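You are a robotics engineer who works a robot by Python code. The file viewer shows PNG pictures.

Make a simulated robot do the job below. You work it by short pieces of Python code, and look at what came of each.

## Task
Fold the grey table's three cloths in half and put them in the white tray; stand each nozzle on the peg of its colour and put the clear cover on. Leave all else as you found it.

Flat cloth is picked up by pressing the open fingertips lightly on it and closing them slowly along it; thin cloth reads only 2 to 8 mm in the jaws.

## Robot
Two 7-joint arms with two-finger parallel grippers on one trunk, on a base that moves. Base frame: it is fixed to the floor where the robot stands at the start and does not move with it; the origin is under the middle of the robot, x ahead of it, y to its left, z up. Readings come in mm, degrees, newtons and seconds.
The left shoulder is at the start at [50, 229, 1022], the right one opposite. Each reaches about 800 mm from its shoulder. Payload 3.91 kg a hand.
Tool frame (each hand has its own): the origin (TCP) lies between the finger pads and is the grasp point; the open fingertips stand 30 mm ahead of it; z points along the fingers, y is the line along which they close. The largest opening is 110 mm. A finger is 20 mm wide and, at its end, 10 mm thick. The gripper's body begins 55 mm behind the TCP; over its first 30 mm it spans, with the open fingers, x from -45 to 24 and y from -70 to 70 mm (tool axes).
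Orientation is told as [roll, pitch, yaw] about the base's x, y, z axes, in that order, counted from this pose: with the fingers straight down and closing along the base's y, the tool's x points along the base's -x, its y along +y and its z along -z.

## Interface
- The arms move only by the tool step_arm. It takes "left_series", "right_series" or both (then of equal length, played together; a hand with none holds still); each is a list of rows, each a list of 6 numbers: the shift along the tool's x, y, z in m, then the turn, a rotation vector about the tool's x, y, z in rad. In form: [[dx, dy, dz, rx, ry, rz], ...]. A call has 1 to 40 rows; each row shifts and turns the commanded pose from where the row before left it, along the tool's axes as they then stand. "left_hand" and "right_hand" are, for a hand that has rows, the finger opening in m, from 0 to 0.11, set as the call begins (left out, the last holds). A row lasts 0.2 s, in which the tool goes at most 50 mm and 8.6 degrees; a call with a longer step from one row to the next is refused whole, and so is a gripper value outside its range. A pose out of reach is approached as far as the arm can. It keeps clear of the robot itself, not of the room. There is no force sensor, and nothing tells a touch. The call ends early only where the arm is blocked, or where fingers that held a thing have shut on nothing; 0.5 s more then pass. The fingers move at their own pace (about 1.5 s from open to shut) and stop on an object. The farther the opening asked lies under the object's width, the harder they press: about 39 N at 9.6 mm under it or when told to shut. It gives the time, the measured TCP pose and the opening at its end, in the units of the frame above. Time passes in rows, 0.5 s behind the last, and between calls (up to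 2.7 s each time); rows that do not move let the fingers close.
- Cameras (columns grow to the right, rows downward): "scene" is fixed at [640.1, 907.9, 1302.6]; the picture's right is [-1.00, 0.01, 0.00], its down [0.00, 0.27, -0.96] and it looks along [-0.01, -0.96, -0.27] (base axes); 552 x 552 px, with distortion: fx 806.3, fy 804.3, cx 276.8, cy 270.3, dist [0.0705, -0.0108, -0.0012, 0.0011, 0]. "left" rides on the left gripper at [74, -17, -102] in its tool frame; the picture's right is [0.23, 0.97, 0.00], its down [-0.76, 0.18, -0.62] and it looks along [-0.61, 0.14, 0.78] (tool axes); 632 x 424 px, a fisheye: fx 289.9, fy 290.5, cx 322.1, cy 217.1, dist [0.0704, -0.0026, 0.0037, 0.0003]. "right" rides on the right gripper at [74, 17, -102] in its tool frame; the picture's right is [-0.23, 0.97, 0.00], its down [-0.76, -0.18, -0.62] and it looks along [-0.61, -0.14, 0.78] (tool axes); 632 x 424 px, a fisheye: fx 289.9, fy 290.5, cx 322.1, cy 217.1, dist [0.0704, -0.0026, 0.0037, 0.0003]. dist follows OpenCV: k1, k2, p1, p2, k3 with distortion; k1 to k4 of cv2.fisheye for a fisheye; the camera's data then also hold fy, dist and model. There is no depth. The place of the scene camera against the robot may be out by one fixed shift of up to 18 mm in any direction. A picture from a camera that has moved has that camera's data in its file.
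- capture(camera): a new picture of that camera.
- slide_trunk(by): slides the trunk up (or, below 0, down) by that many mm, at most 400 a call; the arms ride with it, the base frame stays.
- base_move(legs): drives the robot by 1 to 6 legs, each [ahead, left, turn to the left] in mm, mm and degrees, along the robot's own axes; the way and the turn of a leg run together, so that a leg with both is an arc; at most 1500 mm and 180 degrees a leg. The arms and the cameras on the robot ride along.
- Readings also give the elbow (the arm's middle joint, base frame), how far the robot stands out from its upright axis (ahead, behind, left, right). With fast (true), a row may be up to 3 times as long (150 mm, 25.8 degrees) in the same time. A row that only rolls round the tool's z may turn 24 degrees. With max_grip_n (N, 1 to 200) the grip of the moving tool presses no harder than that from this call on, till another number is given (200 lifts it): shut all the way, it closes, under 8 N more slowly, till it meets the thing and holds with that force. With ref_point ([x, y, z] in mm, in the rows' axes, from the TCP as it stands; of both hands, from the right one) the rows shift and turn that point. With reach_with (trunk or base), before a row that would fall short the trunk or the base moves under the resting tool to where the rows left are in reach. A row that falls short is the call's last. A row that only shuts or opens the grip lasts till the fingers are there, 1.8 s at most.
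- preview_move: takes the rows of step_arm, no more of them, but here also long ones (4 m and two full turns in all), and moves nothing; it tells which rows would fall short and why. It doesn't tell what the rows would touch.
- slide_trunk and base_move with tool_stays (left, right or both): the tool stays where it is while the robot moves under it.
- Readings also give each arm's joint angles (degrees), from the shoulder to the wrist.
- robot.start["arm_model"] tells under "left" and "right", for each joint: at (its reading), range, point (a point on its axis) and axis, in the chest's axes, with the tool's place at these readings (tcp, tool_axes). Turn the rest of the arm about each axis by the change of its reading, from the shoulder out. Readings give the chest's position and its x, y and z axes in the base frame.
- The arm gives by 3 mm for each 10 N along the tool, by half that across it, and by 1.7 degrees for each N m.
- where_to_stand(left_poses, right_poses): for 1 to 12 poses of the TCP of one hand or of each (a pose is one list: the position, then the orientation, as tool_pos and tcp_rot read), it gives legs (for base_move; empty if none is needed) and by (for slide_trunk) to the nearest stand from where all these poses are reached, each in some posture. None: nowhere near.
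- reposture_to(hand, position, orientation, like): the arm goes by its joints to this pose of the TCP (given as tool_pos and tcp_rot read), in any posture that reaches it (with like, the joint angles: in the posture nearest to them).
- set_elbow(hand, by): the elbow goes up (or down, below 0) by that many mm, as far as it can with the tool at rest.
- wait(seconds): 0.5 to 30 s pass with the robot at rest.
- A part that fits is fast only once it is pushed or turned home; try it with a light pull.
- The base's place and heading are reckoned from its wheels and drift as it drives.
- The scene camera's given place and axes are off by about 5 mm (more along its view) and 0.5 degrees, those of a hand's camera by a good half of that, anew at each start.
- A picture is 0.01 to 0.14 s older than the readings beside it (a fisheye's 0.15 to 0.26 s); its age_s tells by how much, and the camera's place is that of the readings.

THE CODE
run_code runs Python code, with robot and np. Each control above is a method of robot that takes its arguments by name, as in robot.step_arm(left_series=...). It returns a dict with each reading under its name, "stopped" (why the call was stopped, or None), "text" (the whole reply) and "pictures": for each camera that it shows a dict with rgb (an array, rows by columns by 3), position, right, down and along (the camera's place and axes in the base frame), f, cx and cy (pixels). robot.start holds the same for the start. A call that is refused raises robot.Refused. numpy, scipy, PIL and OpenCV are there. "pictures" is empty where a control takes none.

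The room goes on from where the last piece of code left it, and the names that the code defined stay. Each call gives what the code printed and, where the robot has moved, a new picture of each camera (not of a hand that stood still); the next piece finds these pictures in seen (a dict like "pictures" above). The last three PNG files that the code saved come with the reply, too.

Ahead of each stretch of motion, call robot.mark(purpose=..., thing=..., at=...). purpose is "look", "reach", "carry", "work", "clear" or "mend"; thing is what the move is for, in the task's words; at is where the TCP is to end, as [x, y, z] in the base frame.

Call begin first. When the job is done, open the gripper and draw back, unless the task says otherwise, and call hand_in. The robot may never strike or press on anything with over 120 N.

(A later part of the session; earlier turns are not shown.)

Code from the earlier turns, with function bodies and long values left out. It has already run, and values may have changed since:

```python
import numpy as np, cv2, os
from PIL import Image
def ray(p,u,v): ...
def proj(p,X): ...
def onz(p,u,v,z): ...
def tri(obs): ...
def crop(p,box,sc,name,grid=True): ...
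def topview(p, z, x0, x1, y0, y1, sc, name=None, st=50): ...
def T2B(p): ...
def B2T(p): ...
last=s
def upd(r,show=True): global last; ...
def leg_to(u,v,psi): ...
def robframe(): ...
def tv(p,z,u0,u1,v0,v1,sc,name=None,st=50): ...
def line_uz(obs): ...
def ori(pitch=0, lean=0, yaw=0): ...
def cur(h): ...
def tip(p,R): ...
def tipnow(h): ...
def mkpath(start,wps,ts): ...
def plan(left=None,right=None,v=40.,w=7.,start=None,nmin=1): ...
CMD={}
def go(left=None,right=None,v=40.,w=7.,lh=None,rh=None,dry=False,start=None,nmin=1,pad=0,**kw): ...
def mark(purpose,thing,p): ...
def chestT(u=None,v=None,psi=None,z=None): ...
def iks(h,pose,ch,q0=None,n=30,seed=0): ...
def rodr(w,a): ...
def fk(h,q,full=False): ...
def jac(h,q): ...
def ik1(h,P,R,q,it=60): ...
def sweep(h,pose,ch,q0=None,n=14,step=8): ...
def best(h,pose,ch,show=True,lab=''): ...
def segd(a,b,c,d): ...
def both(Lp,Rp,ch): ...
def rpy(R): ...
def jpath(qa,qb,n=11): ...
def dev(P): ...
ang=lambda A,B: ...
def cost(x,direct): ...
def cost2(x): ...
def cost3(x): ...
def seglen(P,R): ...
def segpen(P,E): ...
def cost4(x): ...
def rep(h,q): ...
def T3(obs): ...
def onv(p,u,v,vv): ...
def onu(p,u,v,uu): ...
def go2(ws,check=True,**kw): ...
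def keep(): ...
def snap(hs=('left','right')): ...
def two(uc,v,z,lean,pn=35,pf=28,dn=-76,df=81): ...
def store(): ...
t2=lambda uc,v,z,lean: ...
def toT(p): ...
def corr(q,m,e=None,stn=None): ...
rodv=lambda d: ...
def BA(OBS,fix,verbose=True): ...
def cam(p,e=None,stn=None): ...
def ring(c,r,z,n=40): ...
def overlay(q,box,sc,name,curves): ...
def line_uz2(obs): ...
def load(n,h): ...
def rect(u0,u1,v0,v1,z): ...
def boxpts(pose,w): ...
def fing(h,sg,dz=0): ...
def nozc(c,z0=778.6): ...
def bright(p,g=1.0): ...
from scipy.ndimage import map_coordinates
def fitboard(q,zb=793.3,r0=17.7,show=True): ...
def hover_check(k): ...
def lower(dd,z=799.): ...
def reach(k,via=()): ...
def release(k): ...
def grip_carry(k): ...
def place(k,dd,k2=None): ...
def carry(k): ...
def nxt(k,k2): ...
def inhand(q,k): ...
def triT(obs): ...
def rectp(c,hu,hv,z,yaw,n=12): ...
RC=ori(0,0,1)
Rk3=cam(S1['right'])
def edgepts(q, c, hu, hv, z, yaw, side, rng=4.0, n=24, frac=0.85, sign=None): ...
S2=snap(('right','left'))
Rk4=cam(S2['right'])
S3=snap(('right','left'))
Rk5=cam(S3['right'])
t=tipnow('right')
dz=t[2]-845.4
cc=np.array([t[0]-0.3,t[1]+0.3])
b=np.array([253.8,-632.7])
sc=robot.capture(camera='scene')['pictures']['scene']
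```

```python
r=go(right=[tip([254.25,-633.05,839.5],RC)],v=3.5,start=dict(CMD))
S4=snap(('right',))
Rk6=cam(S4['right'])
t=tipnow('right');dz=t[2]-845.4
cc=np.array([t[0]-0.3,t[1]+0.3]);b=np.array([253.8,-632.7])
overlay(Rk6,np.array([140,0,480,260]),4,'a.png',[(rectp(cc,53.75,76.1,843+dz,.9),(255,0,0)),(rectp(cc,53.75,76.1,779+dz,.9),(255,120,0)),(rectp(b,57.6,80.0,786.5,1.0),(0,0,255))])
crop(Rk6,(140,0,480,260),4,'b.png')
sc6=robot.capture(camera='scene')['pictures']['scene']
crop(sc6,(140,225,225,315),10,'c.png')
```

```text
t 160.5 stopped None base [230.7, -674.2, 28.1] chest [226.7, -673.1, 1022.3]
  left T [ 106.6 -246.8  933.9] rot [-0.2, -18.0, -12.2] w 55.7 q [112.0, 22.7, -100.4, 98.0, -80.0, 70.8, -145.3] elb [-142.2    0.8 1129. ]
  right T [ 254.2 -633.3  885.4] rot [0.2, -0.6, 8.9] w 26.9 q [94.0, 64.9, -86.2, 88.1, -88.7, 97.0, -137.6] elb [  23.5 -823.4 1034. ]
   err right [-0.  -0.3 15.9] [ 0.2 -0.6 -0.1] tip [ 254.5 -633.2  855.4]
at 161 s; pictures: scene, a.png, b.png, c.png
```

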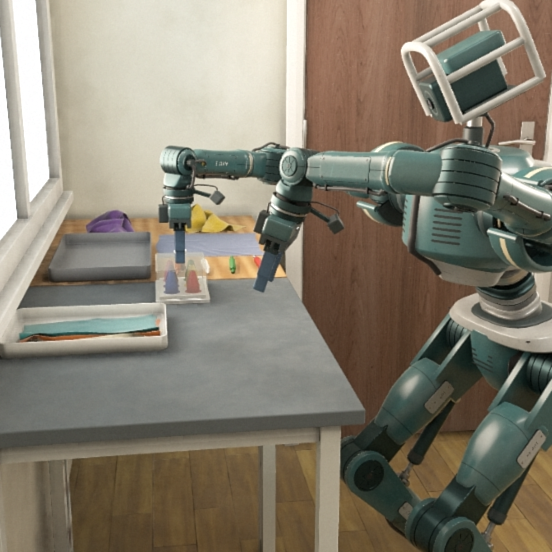

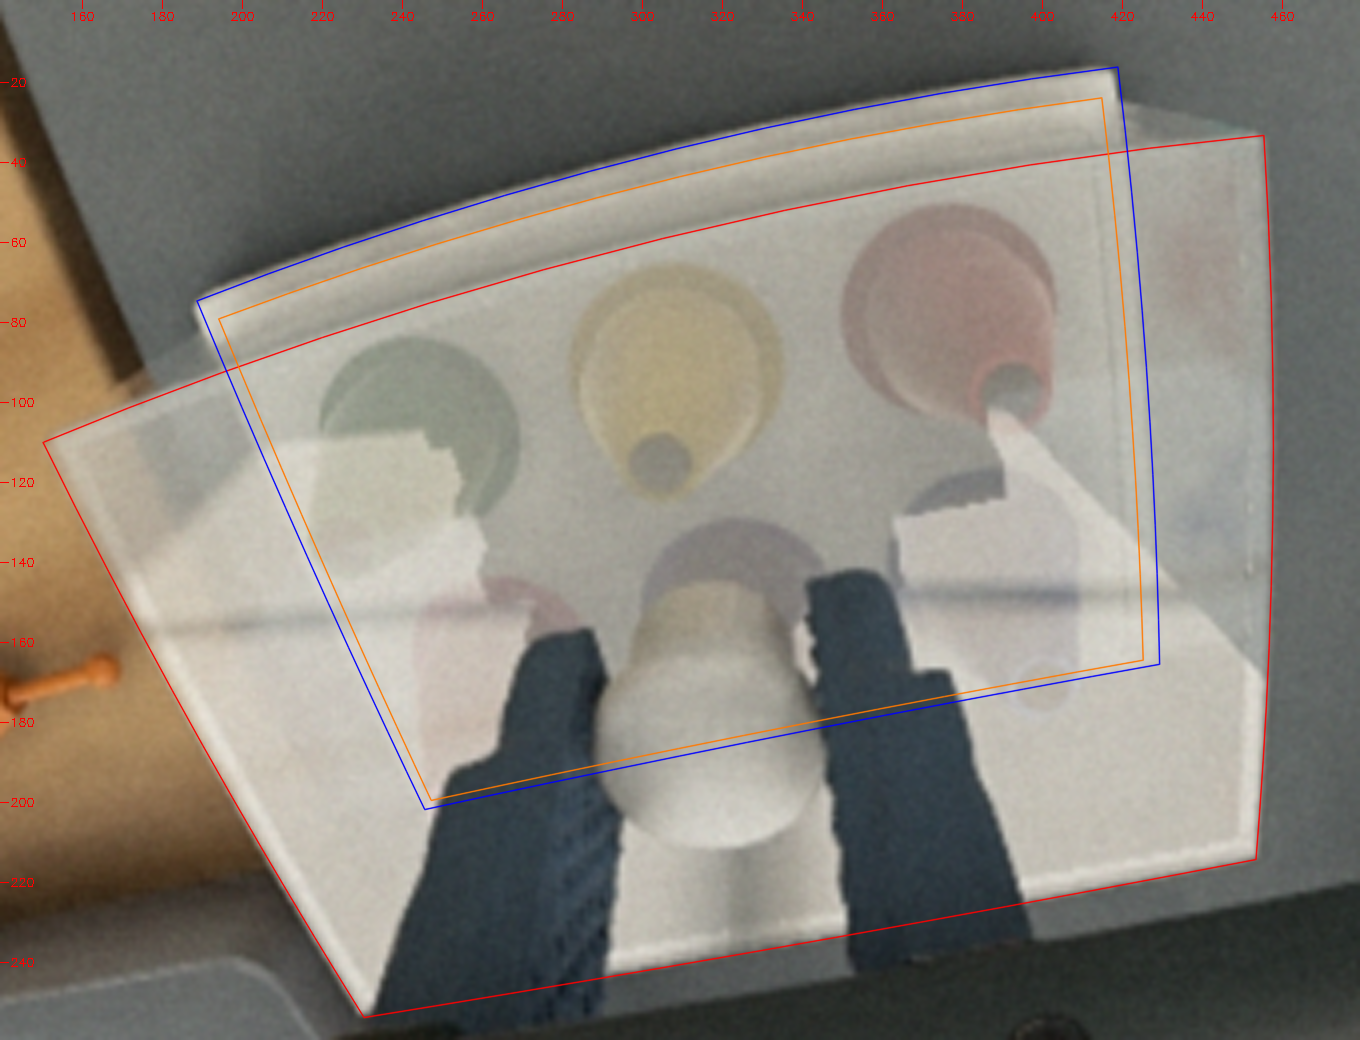

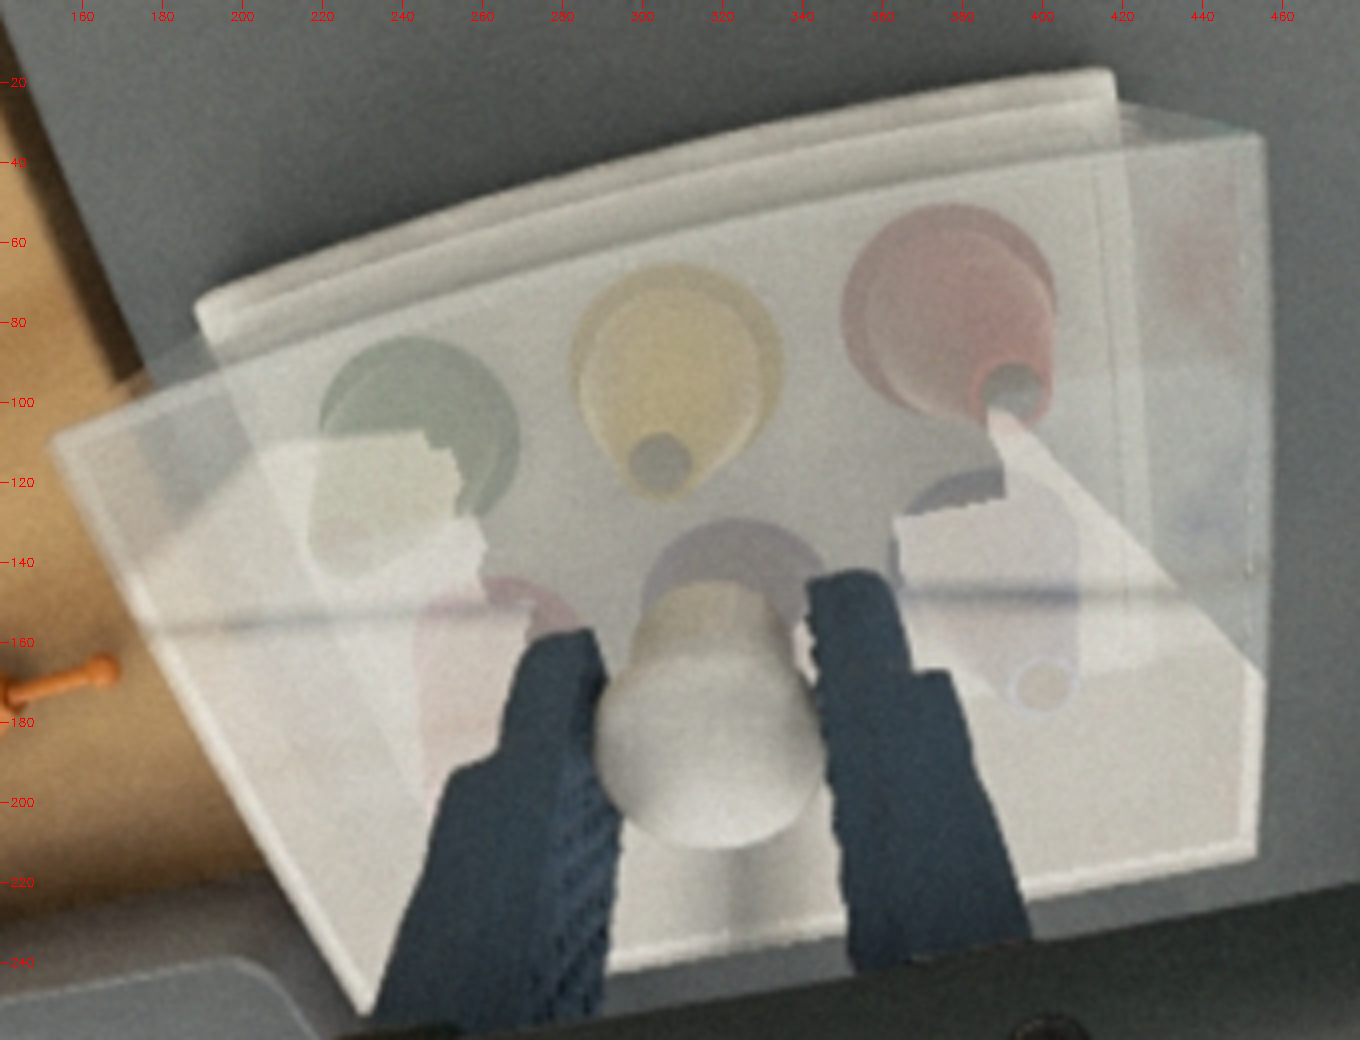

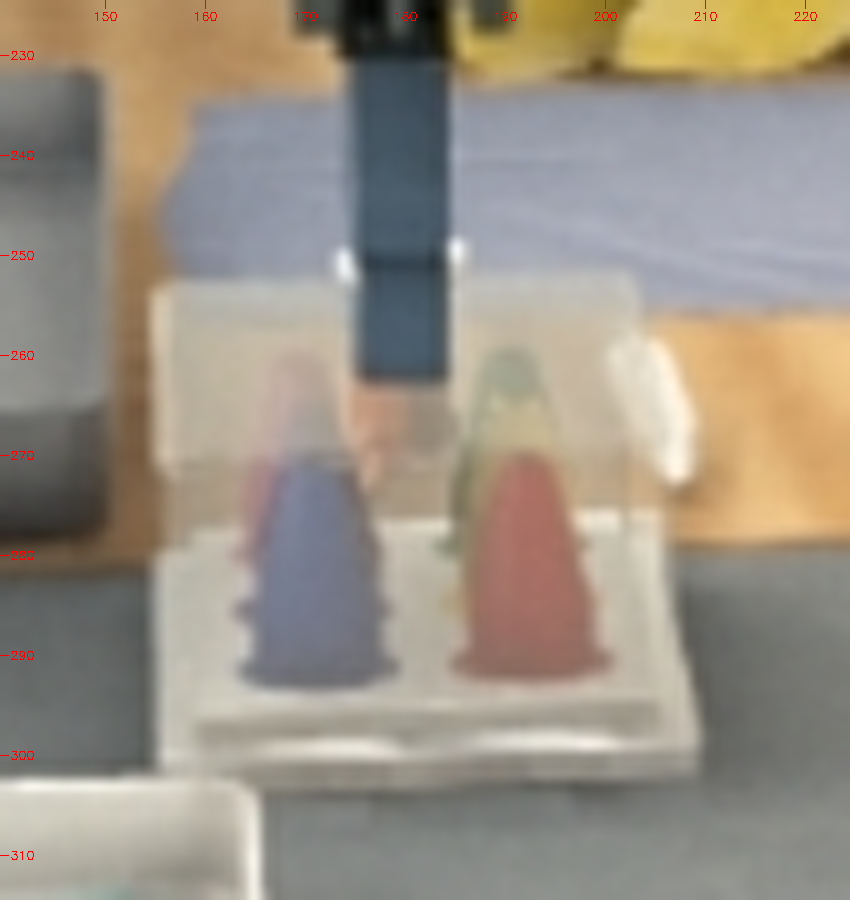

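```python
def avgscene(n=6):
    return np.mean([robot.capture(camera='scene')['pictures']['scene']['rgb'].astype(float) for _ in range(n)],0)
def avgcam(h,n=6):
    ps=[robot.capture(camera=h)['pictures'][h] for _ in range(n)]
    p=dict(ps[-1]);p['rgb']=np.clip(np.mean([x['rgb'].astype(float) for x in ps],0),0,255).astype(np.uint8);return p
r=go(right=[tip([254.25,-633.05,859.0],RC)],v=7,start=dict(CMD))
Rk7=cam(avgcam('right',4));A7=avgscene(4);L7=avgcam('left',4)
t=tipnow('right');dz=t[2]-845.4
cc=np.array([t[0]-0.3,t[1]+0.3]);b=np.array([253.8,-632.7])
for nm,q in (('seat',Rk5),('pull',Rk7)):
    for side in ('near','left','right'):
        e=edgepts(q,b,57.6,80.0,786.5,1.0,side,n=14,rng=3)
        print(nm,'plate',side,np.median(e[:,1]).round(2),e[:,1])
d=np.abs(Rk7['rgb'].astype(float)-Rk5['rgb'].astype(float))
crop(np.clip(d*4,0,255).astype(np.uint8),(140,0,480,260),3,'a.png')
crop(Rk7,(140,0,480,260),4,'b.png')
crop(A7.astype(np.uint8),(140,225,225,315),10,'c.png')
```

```text
t 162.0 stopped None base [230.7, -674.1, 28.1] chest [228.4, -673.1, 1022.0]
  left T [ 108.4 -246.9  933.6] rot [-0.2, -17.9, -12.2] w 55.7 q [112.1, 22.7, -100.4, 98.0, -79.9, 70.9, -145.4] elb [-142.2    0.8 1129. ]
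  right T [ 254.  -633.6  888.5] rot [0.1, -0.1, 8.9] w 26.9 q [94.5, 64.8, -85.8, 88.1, -88.4, 98.1, -137.6] elb [  23.7 -823.2 1035. ]
   err right [-0.3 -0.6 -0.5] [ 0.1 -0.1 -0.1] tip [ 254.  -633.6  858.5]
seat plate near 0.5 [0.4 0.4 0.5 0.6 0.5 0.3 0.5 0.6 0.5 0.5 0.6 0.7 0.5 0.5]
seat plate left -0.6 [-0.6 -0.5 -0.4 -0.6 -0.9 -0.8 -0.9 -0.9 -0.8 -0.7 -0.3 -0.4 -0.6 -0.5]
seat plate right 1.4 [1.4 1.1 1.4 1.4 1.3 1.5 1.7 0.7 1.1 1.6 1.7 1.1 1.6 1.1]
pull plate near 0.3 [0.2 0.3 0.2 0.1 0.3 0.3 0.3 0.3 0.3 0.4 0.3 0.4 0.4 0.3]
pull plate left -0.7 [-0.8 -0.7 -0.7 -0.7 -0.9 -0.9 -0.9 -0.9 -0.6 -0.4 -0.4 -0.8 -0.5 -0.6]
pull plate right 1.6 [1.7 1.6 1.5 1.7 1.6 1.6 1.4 1.4 1.5 1.8 1.4 1.6 1.7 1.5]
at 162 s; pictures: scene, right, a.png, b.png, c.png
```

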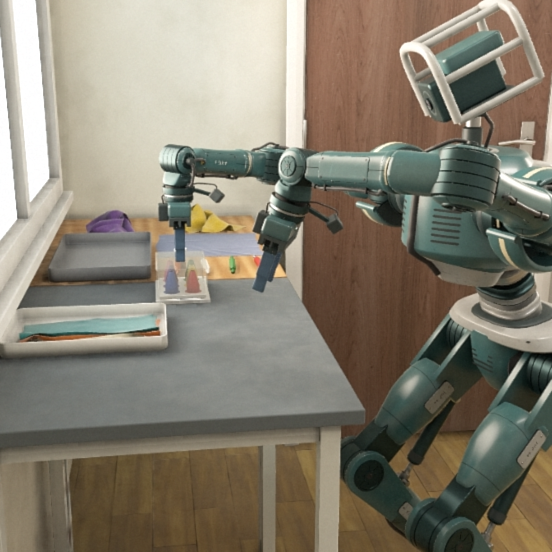

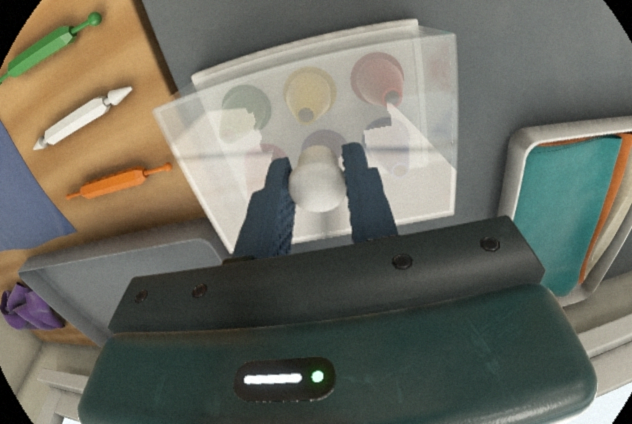

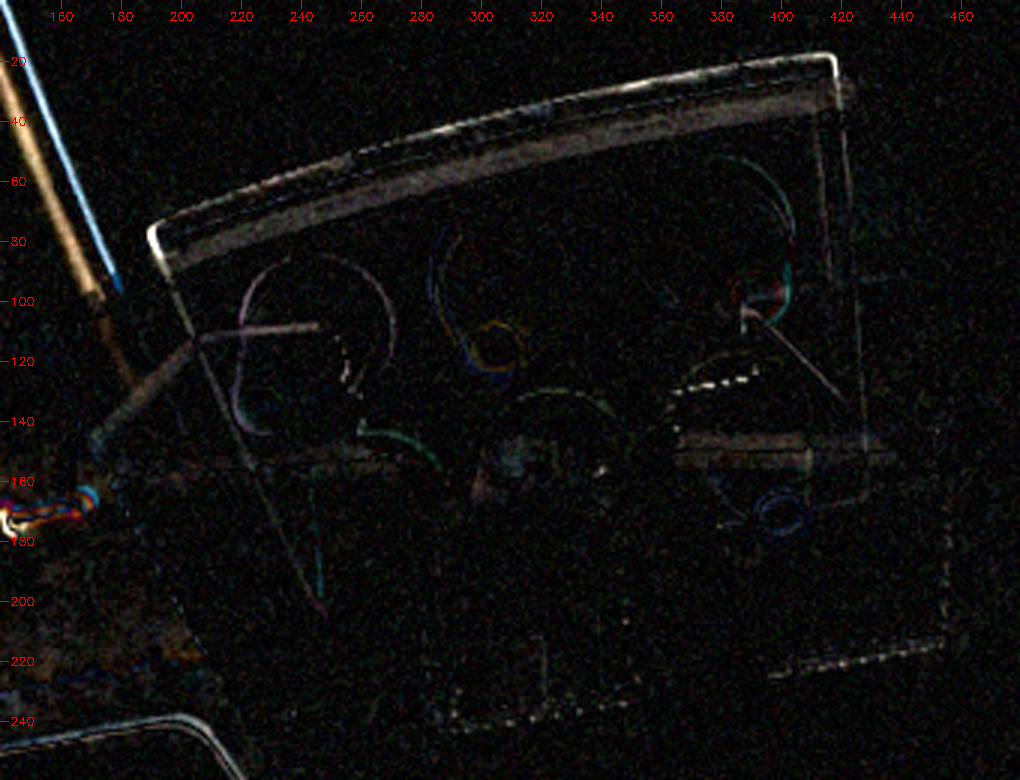

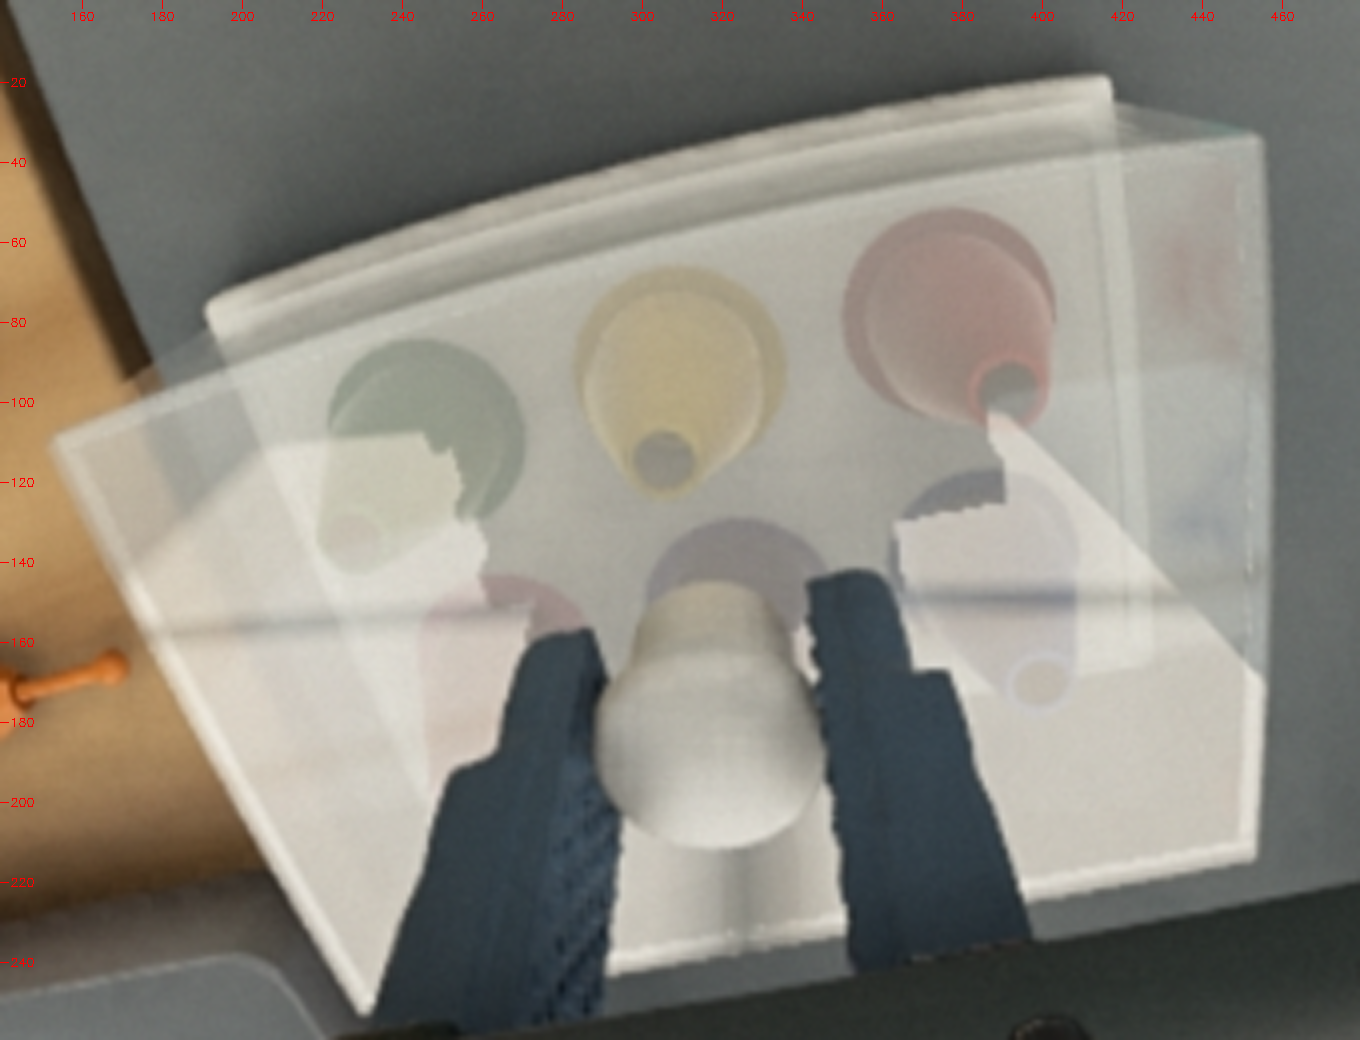

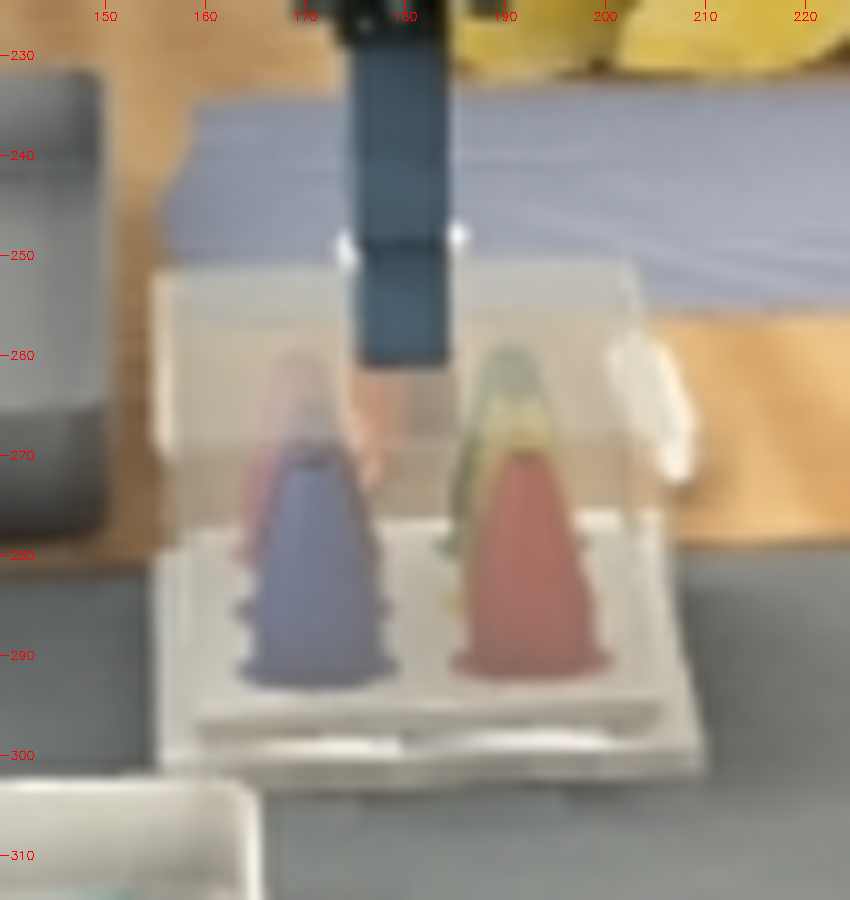

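```python
s0=robot.start['pictures']['scene'];qs=toT(s0)
print(proj(qs,np.array([[120.7,-640.3,779],[120.7,-564,779],[120.7,-564,843],[254,-553,786.5],[254,-553,779],[254,-610,858.5]])))
A8=avgscene(16)
crop(s0,(195,225,285,315),10,'a.png')
lo,hi=90,235
crop(np.clip((A8-lo)/(hi-lo)*255,0,255).astype(np.uint8),(145,240,220,310),14,'b.png')
Image.fromarray(L7['rgb']).resize((1264,848),Image.LANCZOS).save('c.png')
```

```text
[[241.4 289.3]
 [245.  299.4]
 [244.7 270.9]
 [182.9 300.3]
 [183.  303.7]
 [181.  260.7]]
at 162 s; pictures: a.png, b.png, c.png
```

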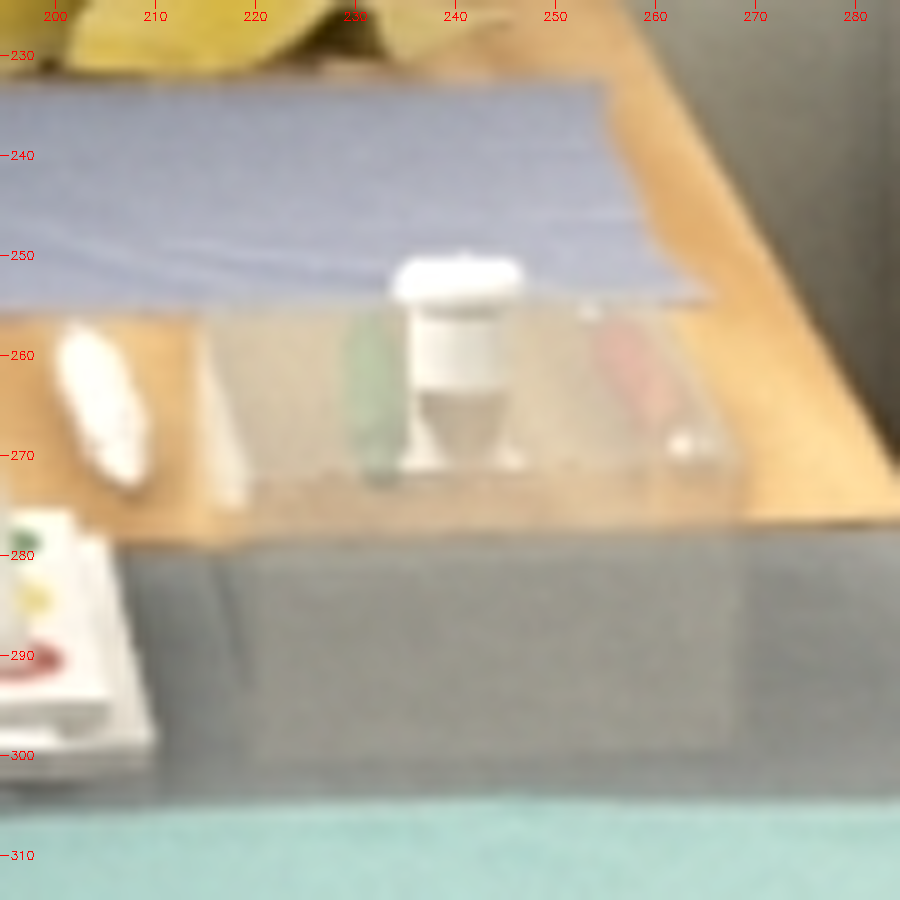

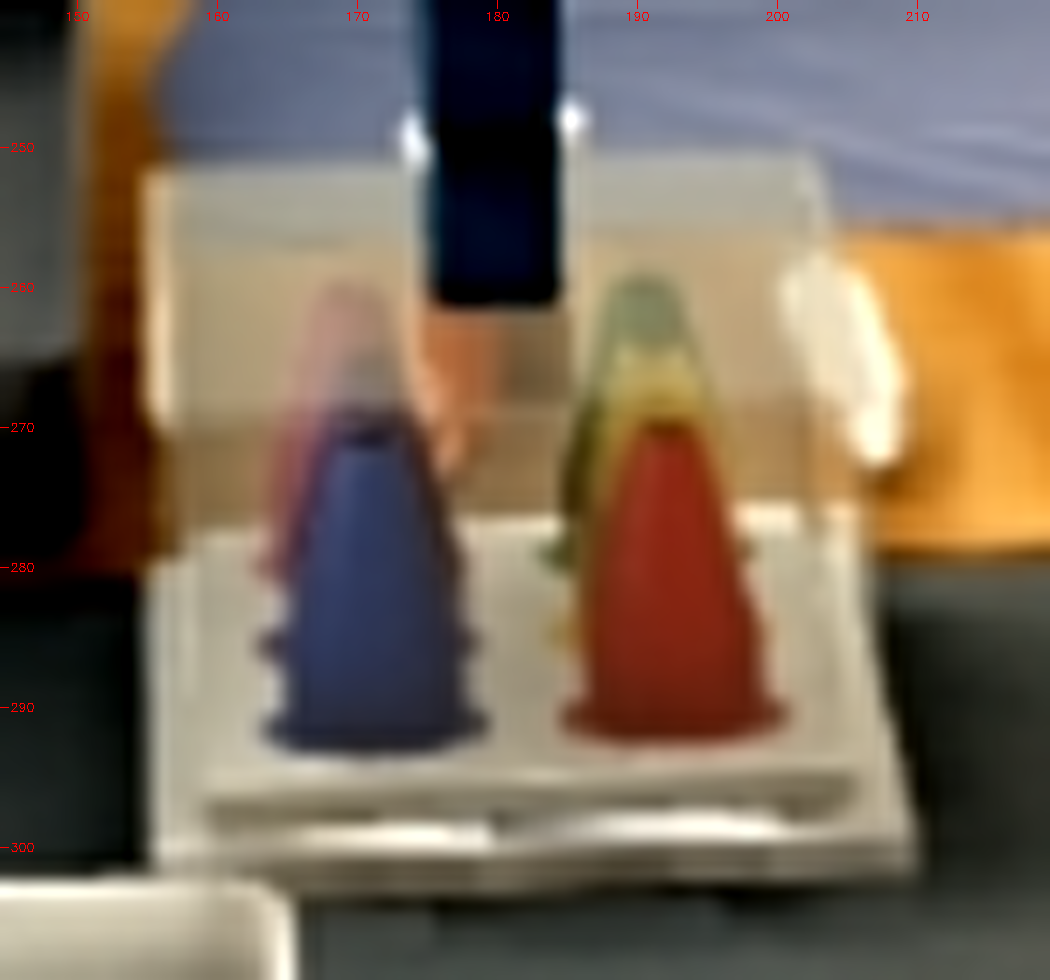

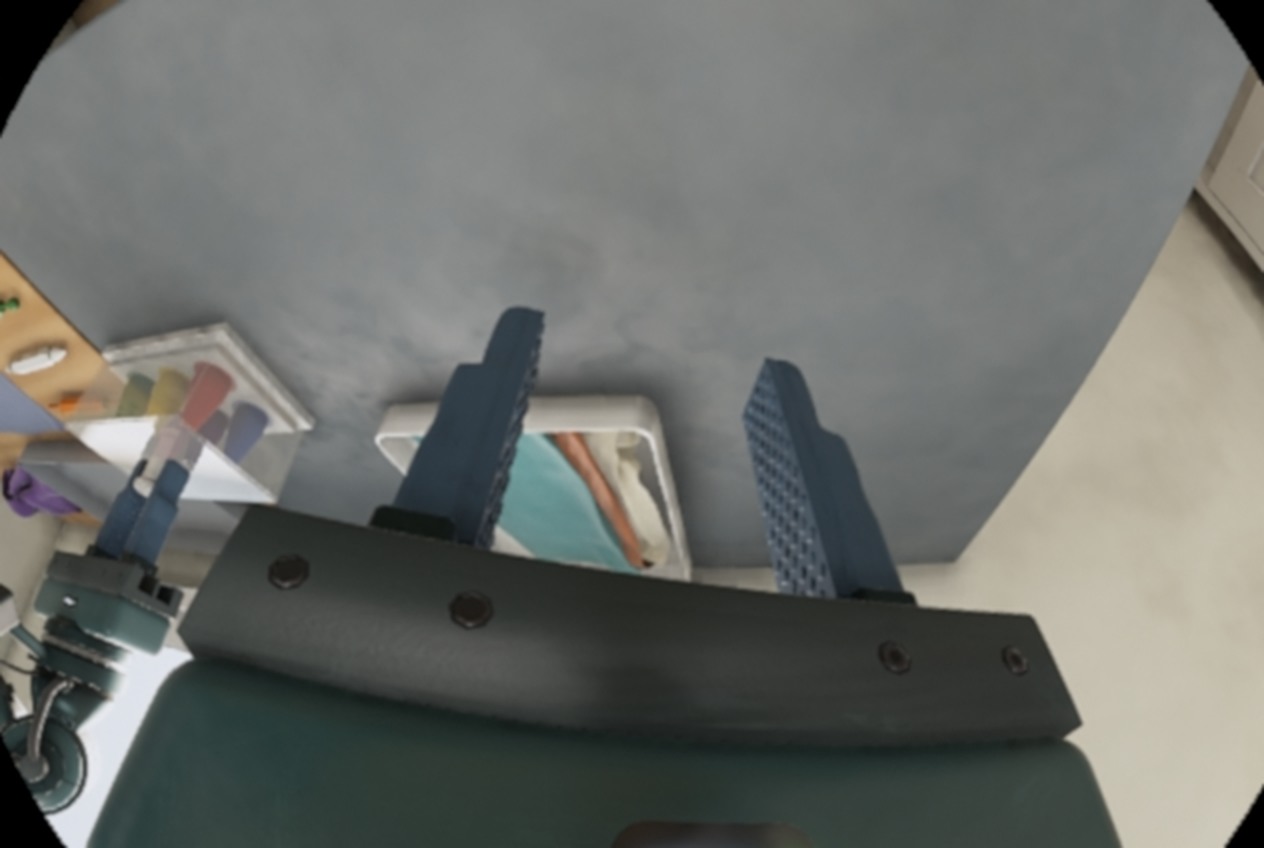

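```python
print(tipnow('right'), last['time_s'])
np.set_printoptions(precision=0,suppress=True,linewidth=220)
im0=s0['rgb'].astype(float)
def prof(im,x0,x1,y0,y1,ch=None):
    a=im[y0:y1,x0:x1].mean(1);return a.mean(1) if ch is None else a[:,ch]
print('rows',np.arange(266,277))
print('start top  L',prof(im0,222,229,266,277,2));print('start top  R',prof(im0,248,256,266,277,2))
print('now(pull)  L',prof(A8,158,163,264,275,2),'from 264');print('now(pull)  R',prof(A8,197,201,264,275,2))
s5=sc['rgb'].astype(float);s6=sc6['rgb'].astype(float);S56=(s5+s6)/2
print('seat  L',prof(S56,158,163,264,275,2),'from 264');print('seat  R',prof(S56,197,201,264,275,2))
print('rows',np.arange(294,306))
for nm,a,b_ in (('L',222,229),('R',248,256)):
    x=im0[294:306,a:b_].mean(1);print('start rim',nm,(x[:,0]-x[:,2]).round(1).tolist(),x.mean(1))
for nm,a,b_ in (('L',158,163),('M',170,178),('M2',188,197),('R',197,201)):
    print('plate pull',nm,prof(A8,a,b_,294,306));print('plate seat',nm,prof(S56,a,b_,294,306));print('plate start',nm,prof(im0,a,b_,294,306))
np.set_printoptions(precision=1,suppress=True,linewidth=200)
```

```text
[ 254.  -633.6  858.5] 162.0
rows [266 267 268 269 270 271 272 273 274 275 276]
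start top  L [168. 169. 167. 167. 167. 166. 159. 149. 146. 142. 143.]
start top  R [173. 174. 174. 174. 174. 169. 161. 158. 155. 154. 155.]
now(pull)  L [157. 157. 157. 156. 155. 148. 139. 131. 130. 130. 130.] from 264
now(pull)  R [161. 161. 160. 159. 151. 142. 139. 137. 136. 138. 138.]
seat  L [157. 157. 157. 157. 156. 155. 147. 134. 134. 130. 130.] from 264
seat  R [162. 160. 160. 160. 160. 155. 147. 140. 137. 137. 138.]
rows [294 295 296 297 298 299 300 301 302 303 304 305]
start rim L [12.0, 11.6, 12.0, 11.4, 11.6, 11.0, 9.7, 7.3, 4.7, 2.1, -2.3, -11.0] [148. 149. 148. 148. 148. 149. 148. 143. 143. 148. 154. 180.]
start rim R [14.0, 13.4, 12.0, 12.2, 11.9, 11.2, 9.0, 6.8, 4.9, 0.0, -7.6, -17.5] [153. 151. 151. 152. 152. 151. 145. 143. 145. 147. 158. 189.]
plate pull L [193. 196. 188. 168. 166. 179. 189. 175. 174. 198. 191. 186.]
plate seat L [194. 197. 189. 169. 165. 172. 182. 178. 177. 197. 191. 186.]
plate start L [238. 238. 222. 198. 192. 201. 202. 179. 180. 207. 201. 195.]
plate pull M [177. 183. 165. 153. 161. 225. 206. 145. 134. 133. 105. 116.]
plate seat M [179. 184. 165. 153. 161. 215. 205. 145. 134. 133. 105. 118.]
plate start M [236. 238. 202. 180. 180. 238. 216. 148. 136. 135. 108. 126.]
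plate pull M2 [185. 174. 157. 157. 214. 218. 155. 134. 132. 100. 109. 117.]
plate seat M2 [186. 174. 157. 157. 203. 214. 154. 134. 132. 101. 109. 117.]
plate start M2 [248. 215. 185. 179. 233. 234. 158. 135. 133. 104. 119. 126.]
plate pull R [187. 163. 154. 155. 200. 226. 156. 141. 139.  97.  96. 109.]
plate seat R [186. 162. 154. 158. 196. 227. 155. 139. 138.  96.  97. 110.]
plate start R [245. 194. 180. 189. 229. 236. 159. 143. 140. 102. 106. 125.]
at 162 s; pictures: none, as the robot has not moved
```

```python
np.set_printoptions(precision=2,suppress=True,linewidth=200)
def rowedge(im,x0,x1,y0,y1,f):
    a=f(im[y0:y1,x0:x1].mean(1));hi=a[:2].mean();lo=a[-2:].mean()
    return y0-.5+np.clip((a-lo)/(hi-lo),-.2,1.2).sum()
rb=lambda a:(a[:,0]-a[:,2])/a.sum(1)
print('far edge of grey table')
for x in (60,90,120,140,214,224,236,248,262,274):
    y=int(round(proj(qs,np.array([[254-(x-176)*2.28,-730,779.]]))[0,1]))
    yy=rowedge(A8,x-3,x+4,y-4,y+6,rb);print(x,round(yy,2),onz(qs,x,yy,779) if True else '')
print('cover top/rim start', onz(qs,225,300.5,779),onz(qs,252,299.7,779))
def zat(px,py,v):
    o,d=ray(qs,px,py);return o+d*((v-o[1])/d[1])
print('start top',zat(225,272.3,-564),zat(252,271.6,-564),'rim',zat(225,300.5,-564),zat(252,299.7,-564))
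print('seat top',zat(160,270.3,-557),zat(199,269.8,-557))
print('ledge centre',zat(160,299.6,-557),zat(174,299.45,-557),zat(192,298.6,-557),zat(199,298.65,-557))
print('plate bottom',zat(174,303.5,-553),zat(192,302.5,-553))
crop(L7,(30,150,170,270),9,'a.png')
crop(S3['left'],(30,150,170,270),9,'b.png')
```

```text
far edge of grey table
60 285.18 [ 525.79 -732.7   779.  ]
90 284.08 [ 459.32 -731.91  779.  ]
120 283.46 [ 391.87 -727.21  779.  ]
140 282.74 [ 346.64 -726.52  779.  ]
214 279.68 [ 176.06 -727.45  779.  ]
224 278.98 [ 152.41 -729.95  779.  ]
236 278.9 [ 124.47 -726.55  779.  ]
248 278.35 [  96.05 -727.17  779.  ]
262 282.7 [  68.09 -686.13  779.  ]
274 277.61 [  34.57 -724.58  779.  ]
cover top/rim start [ 164.11 -562.31  779.  ] [ 106.07 -559.58  779.  ]
start top [ 162.9  -564.    841.52] [ 105.05 -564.    840.75] rim [ 163.97 -564.    778.47] [ 105.56 -564.    777.6 ]
seat top [ 299.37 -557.    853.29] [ 218.18 -557.    851.16]
ledge centre [ 301.82 -557.    789.02] [ 272.55 -557.    788.01] [ 234.62 -557.    788.16] [ 219.82 -557.    787.37]
plate bottom [ 272.9  -553.    780.27] [ 235.   -553.    780.73]
at 162 s; pictures: a.png, b.png
```

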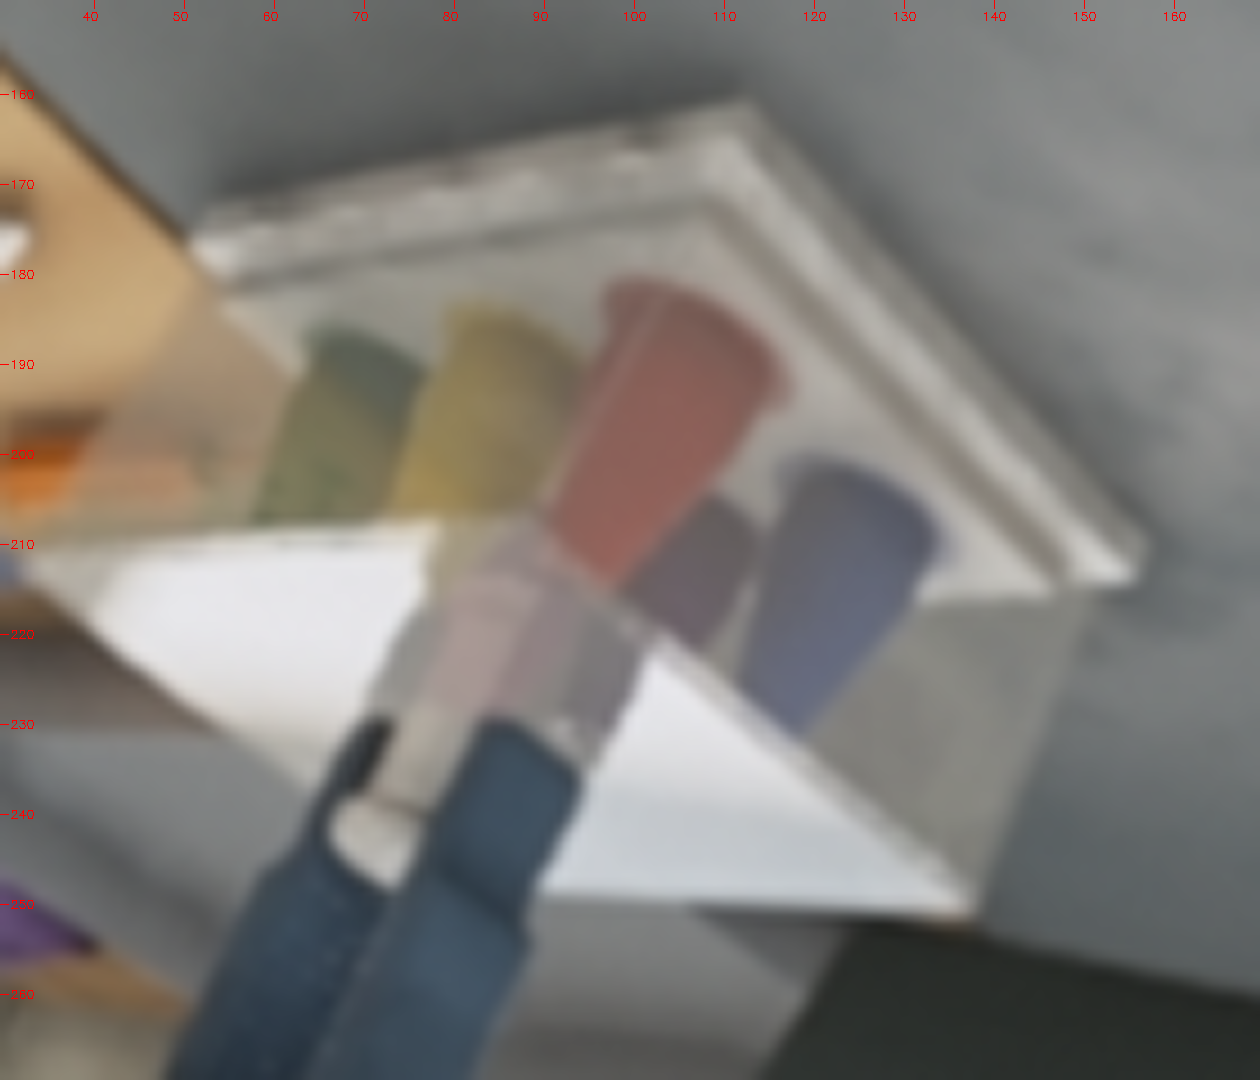

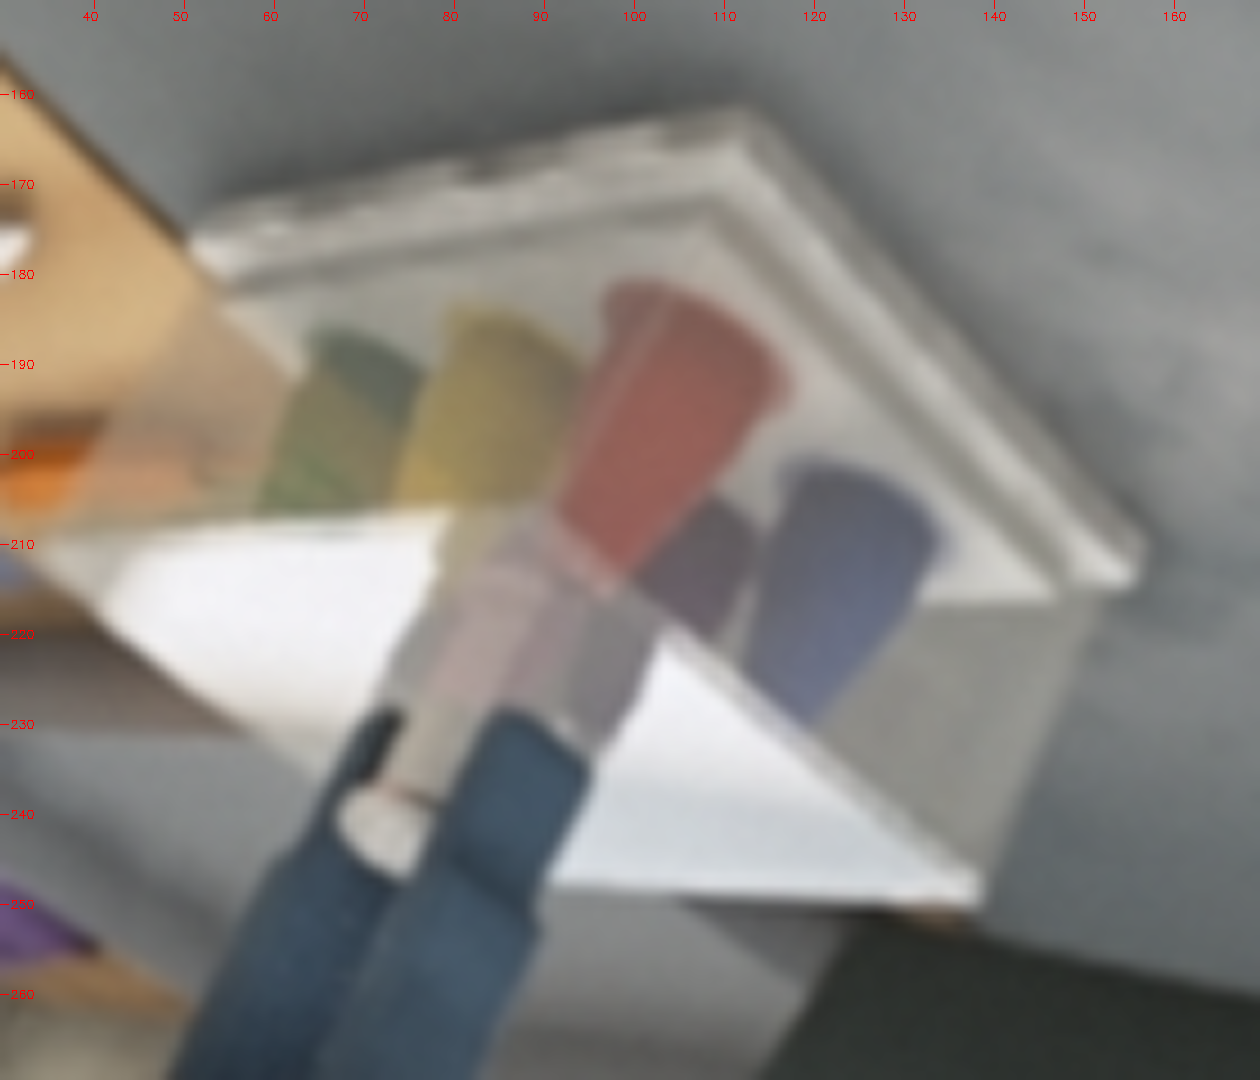

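```python
np.set_printoptions(precision=1,suppress=True,linewidth=200)
mark('work','clear cover',[254.2,-633.1,885.4])
def zrows(zs):
    out=[];z=CMD['right'][0][2]-30
    for q in zs: out.append([0,0,float(z-q)/1000,0,0,0]);z=q
    return out,z
rows,z=zrows([863,867,867,863,858.5,854,849.5,845,841,840.5,840.5,846,852,855.5])
r=upd(robot.step_arm(right_series=rows))
CMD['right']=tip([254.25,-633.05,z],RC)
print('tip',tipnow('right'))
Rk8=cam(avgcam('right',3))
t=tipnow('right');dz=t[2]-845.4
cc=np.array([t[0]-0.3,t[1]+0.3]);b=np.array([253.8,-632.7])
overlay(Rk8,np.array([140,0,480,260]),4,'a.png',[(rectp(cc,53.75,76.1,843+dz,.9),(255,0,0)),(rectp(cc,53.75,76.1,779+dz,.9),(255,120,0)),(rectp(b,57.2,79.5,788.5,1.0),(0,0,255))])
```

```text
t 165.2 stopped None base [230.7, -674.1, 28.1] chest [228.3, -673.1, 1021.8]
  left T [ 108.3 -246.8  933.6] rot [-0.2, -17.9, -12.2] w 55.7 q [112.1, 22.7, -100.3, 97.9, -79.9, 70.9, -145.4] elb [-142.2    0.8 1129. ]
  right T [ 253.6 -633.5  885.4] rot [0.2, -0.2, 8.8] w 26.9 q [93.7, 65.0, -85.3, 88.3, -88.7, 97.8, -137.4] elb [  23.7 -823.4 1033.1]
tip [ 253.7 -633.4  855.4]
at 165 s; pictures: scene, right, a.png
```

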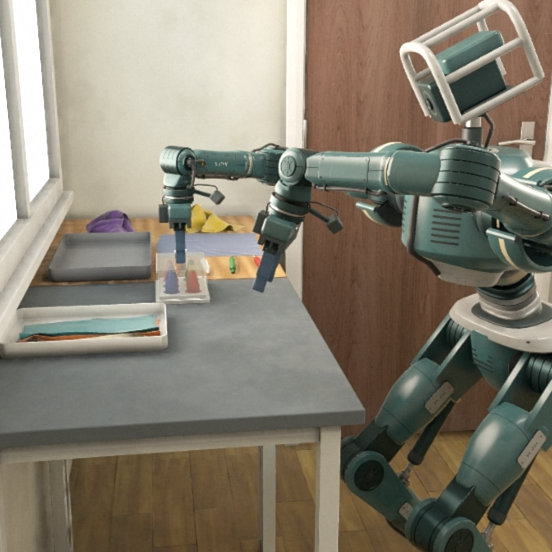

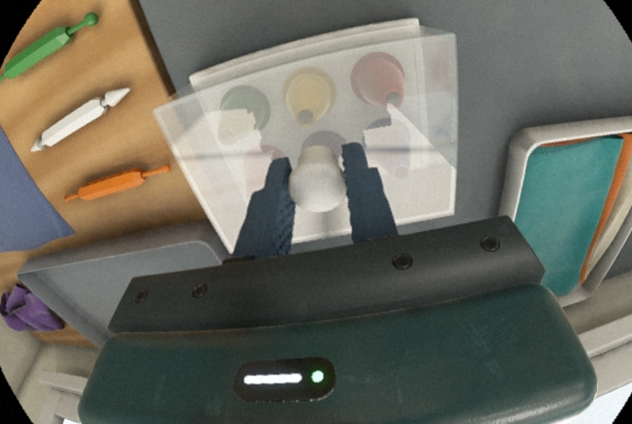

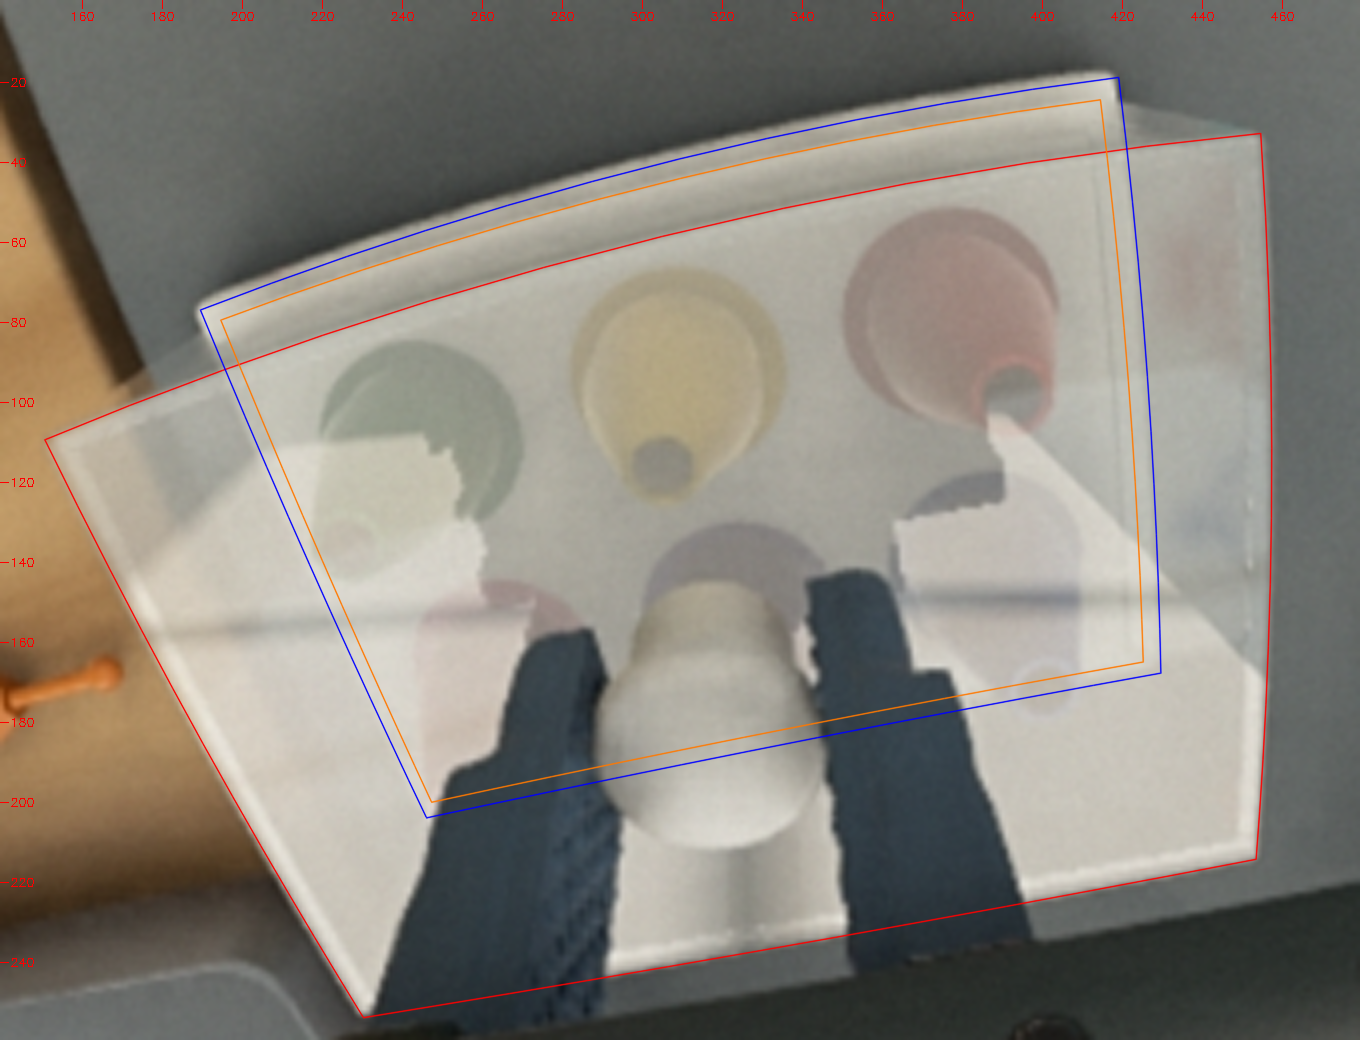

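```python
wps=[tip([253.5,-633.1,895],RC),tip([225,-633.1,945],RC),tip([150,-633.1,975],RC)]
rows,poses=plan(right=wps,v=35,start=dict(CMD))
rs=[[0.]*6]*2+rows['right_series']
pv=robot.preview_move(right_series=rs);print(pv['text'])
```

```text
every row is in reach
at 165 s; pictures: scene
```

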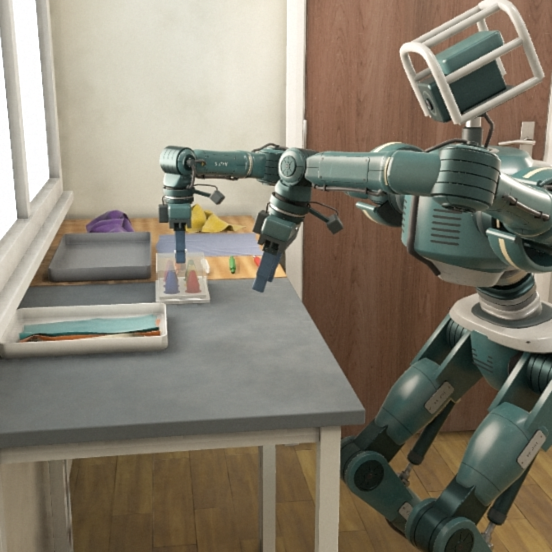

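```python
mark('clear','clear cover',[150,-633.1,1005])
r=upd(robot.step_arm(right_series=[[0.]*6],right_hand=0.05))
print('opening',last['right_gripper_width'])
if last['right_gripper_width']>34:
    r=go(right=wps,v=35,start=dict(CMD))
Rf=avgcam('right',4);Lf=avgcam('left',4);Af=avgscene(6).astype(np.uint8)
Image.fromarray(Rf['rgb']).resize((1264,848),Image.LANCZOS).save('a.png')
crop(Af,(0,190,310,380),4,'b.png')
crop(s0,(0,190,310,380),4,'c.png')
```

```text
t 166.0 stopped None base [230.7, -674.1, 28.1] chest [228.3, -673.1, 1022.0]
  left T [ 108.2 -247.   933.4] rot [-0.2, -17.9, -12.2] w 55.7 q [112.1, 22.7, -100.4, 98.0, -80.0, 70.8, -145.4] elb [-142.2    0.8 1129. ]
  right T [ 253.8 -633.6  885.8] rot [0.1, -0.1, 8.9] w 49.9 q [93.7, 64.9, -85.3, 88.2, -88.7, 97.9, -137.5] elb [  23.7 -823.4 1033.1]
opening 49.9
t 167.8 stopped None base [230.7, -674.1, 28.1] chest [228.3, -673.1, 1022.2]
  left T [ 108.2 -246.9  933.3] rot [-0.2, -17.9, -12.2] w 55.7 q [112.1, 22.7, -100.4, 98.0, -80.0, 70.8, -145.4] elb [-142.2    0.8 1129. ]
  right T [ 149.  -633.6 1005.2] rot [0.0, -0.2, 8.9] w 49.9 q [107.5, 71.8, -77.9, 106.4, -75.7, 115.5, -122.6] elb [  -8.7 -852.2 1061. ]
   err right [-1.  -0.5  0.2] [ 0.  -0.2 -0.1] tip [ 149.1 -633.6  975.2]
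at 168 s; pictures: scene, right, a.png, b.png, c.png
```

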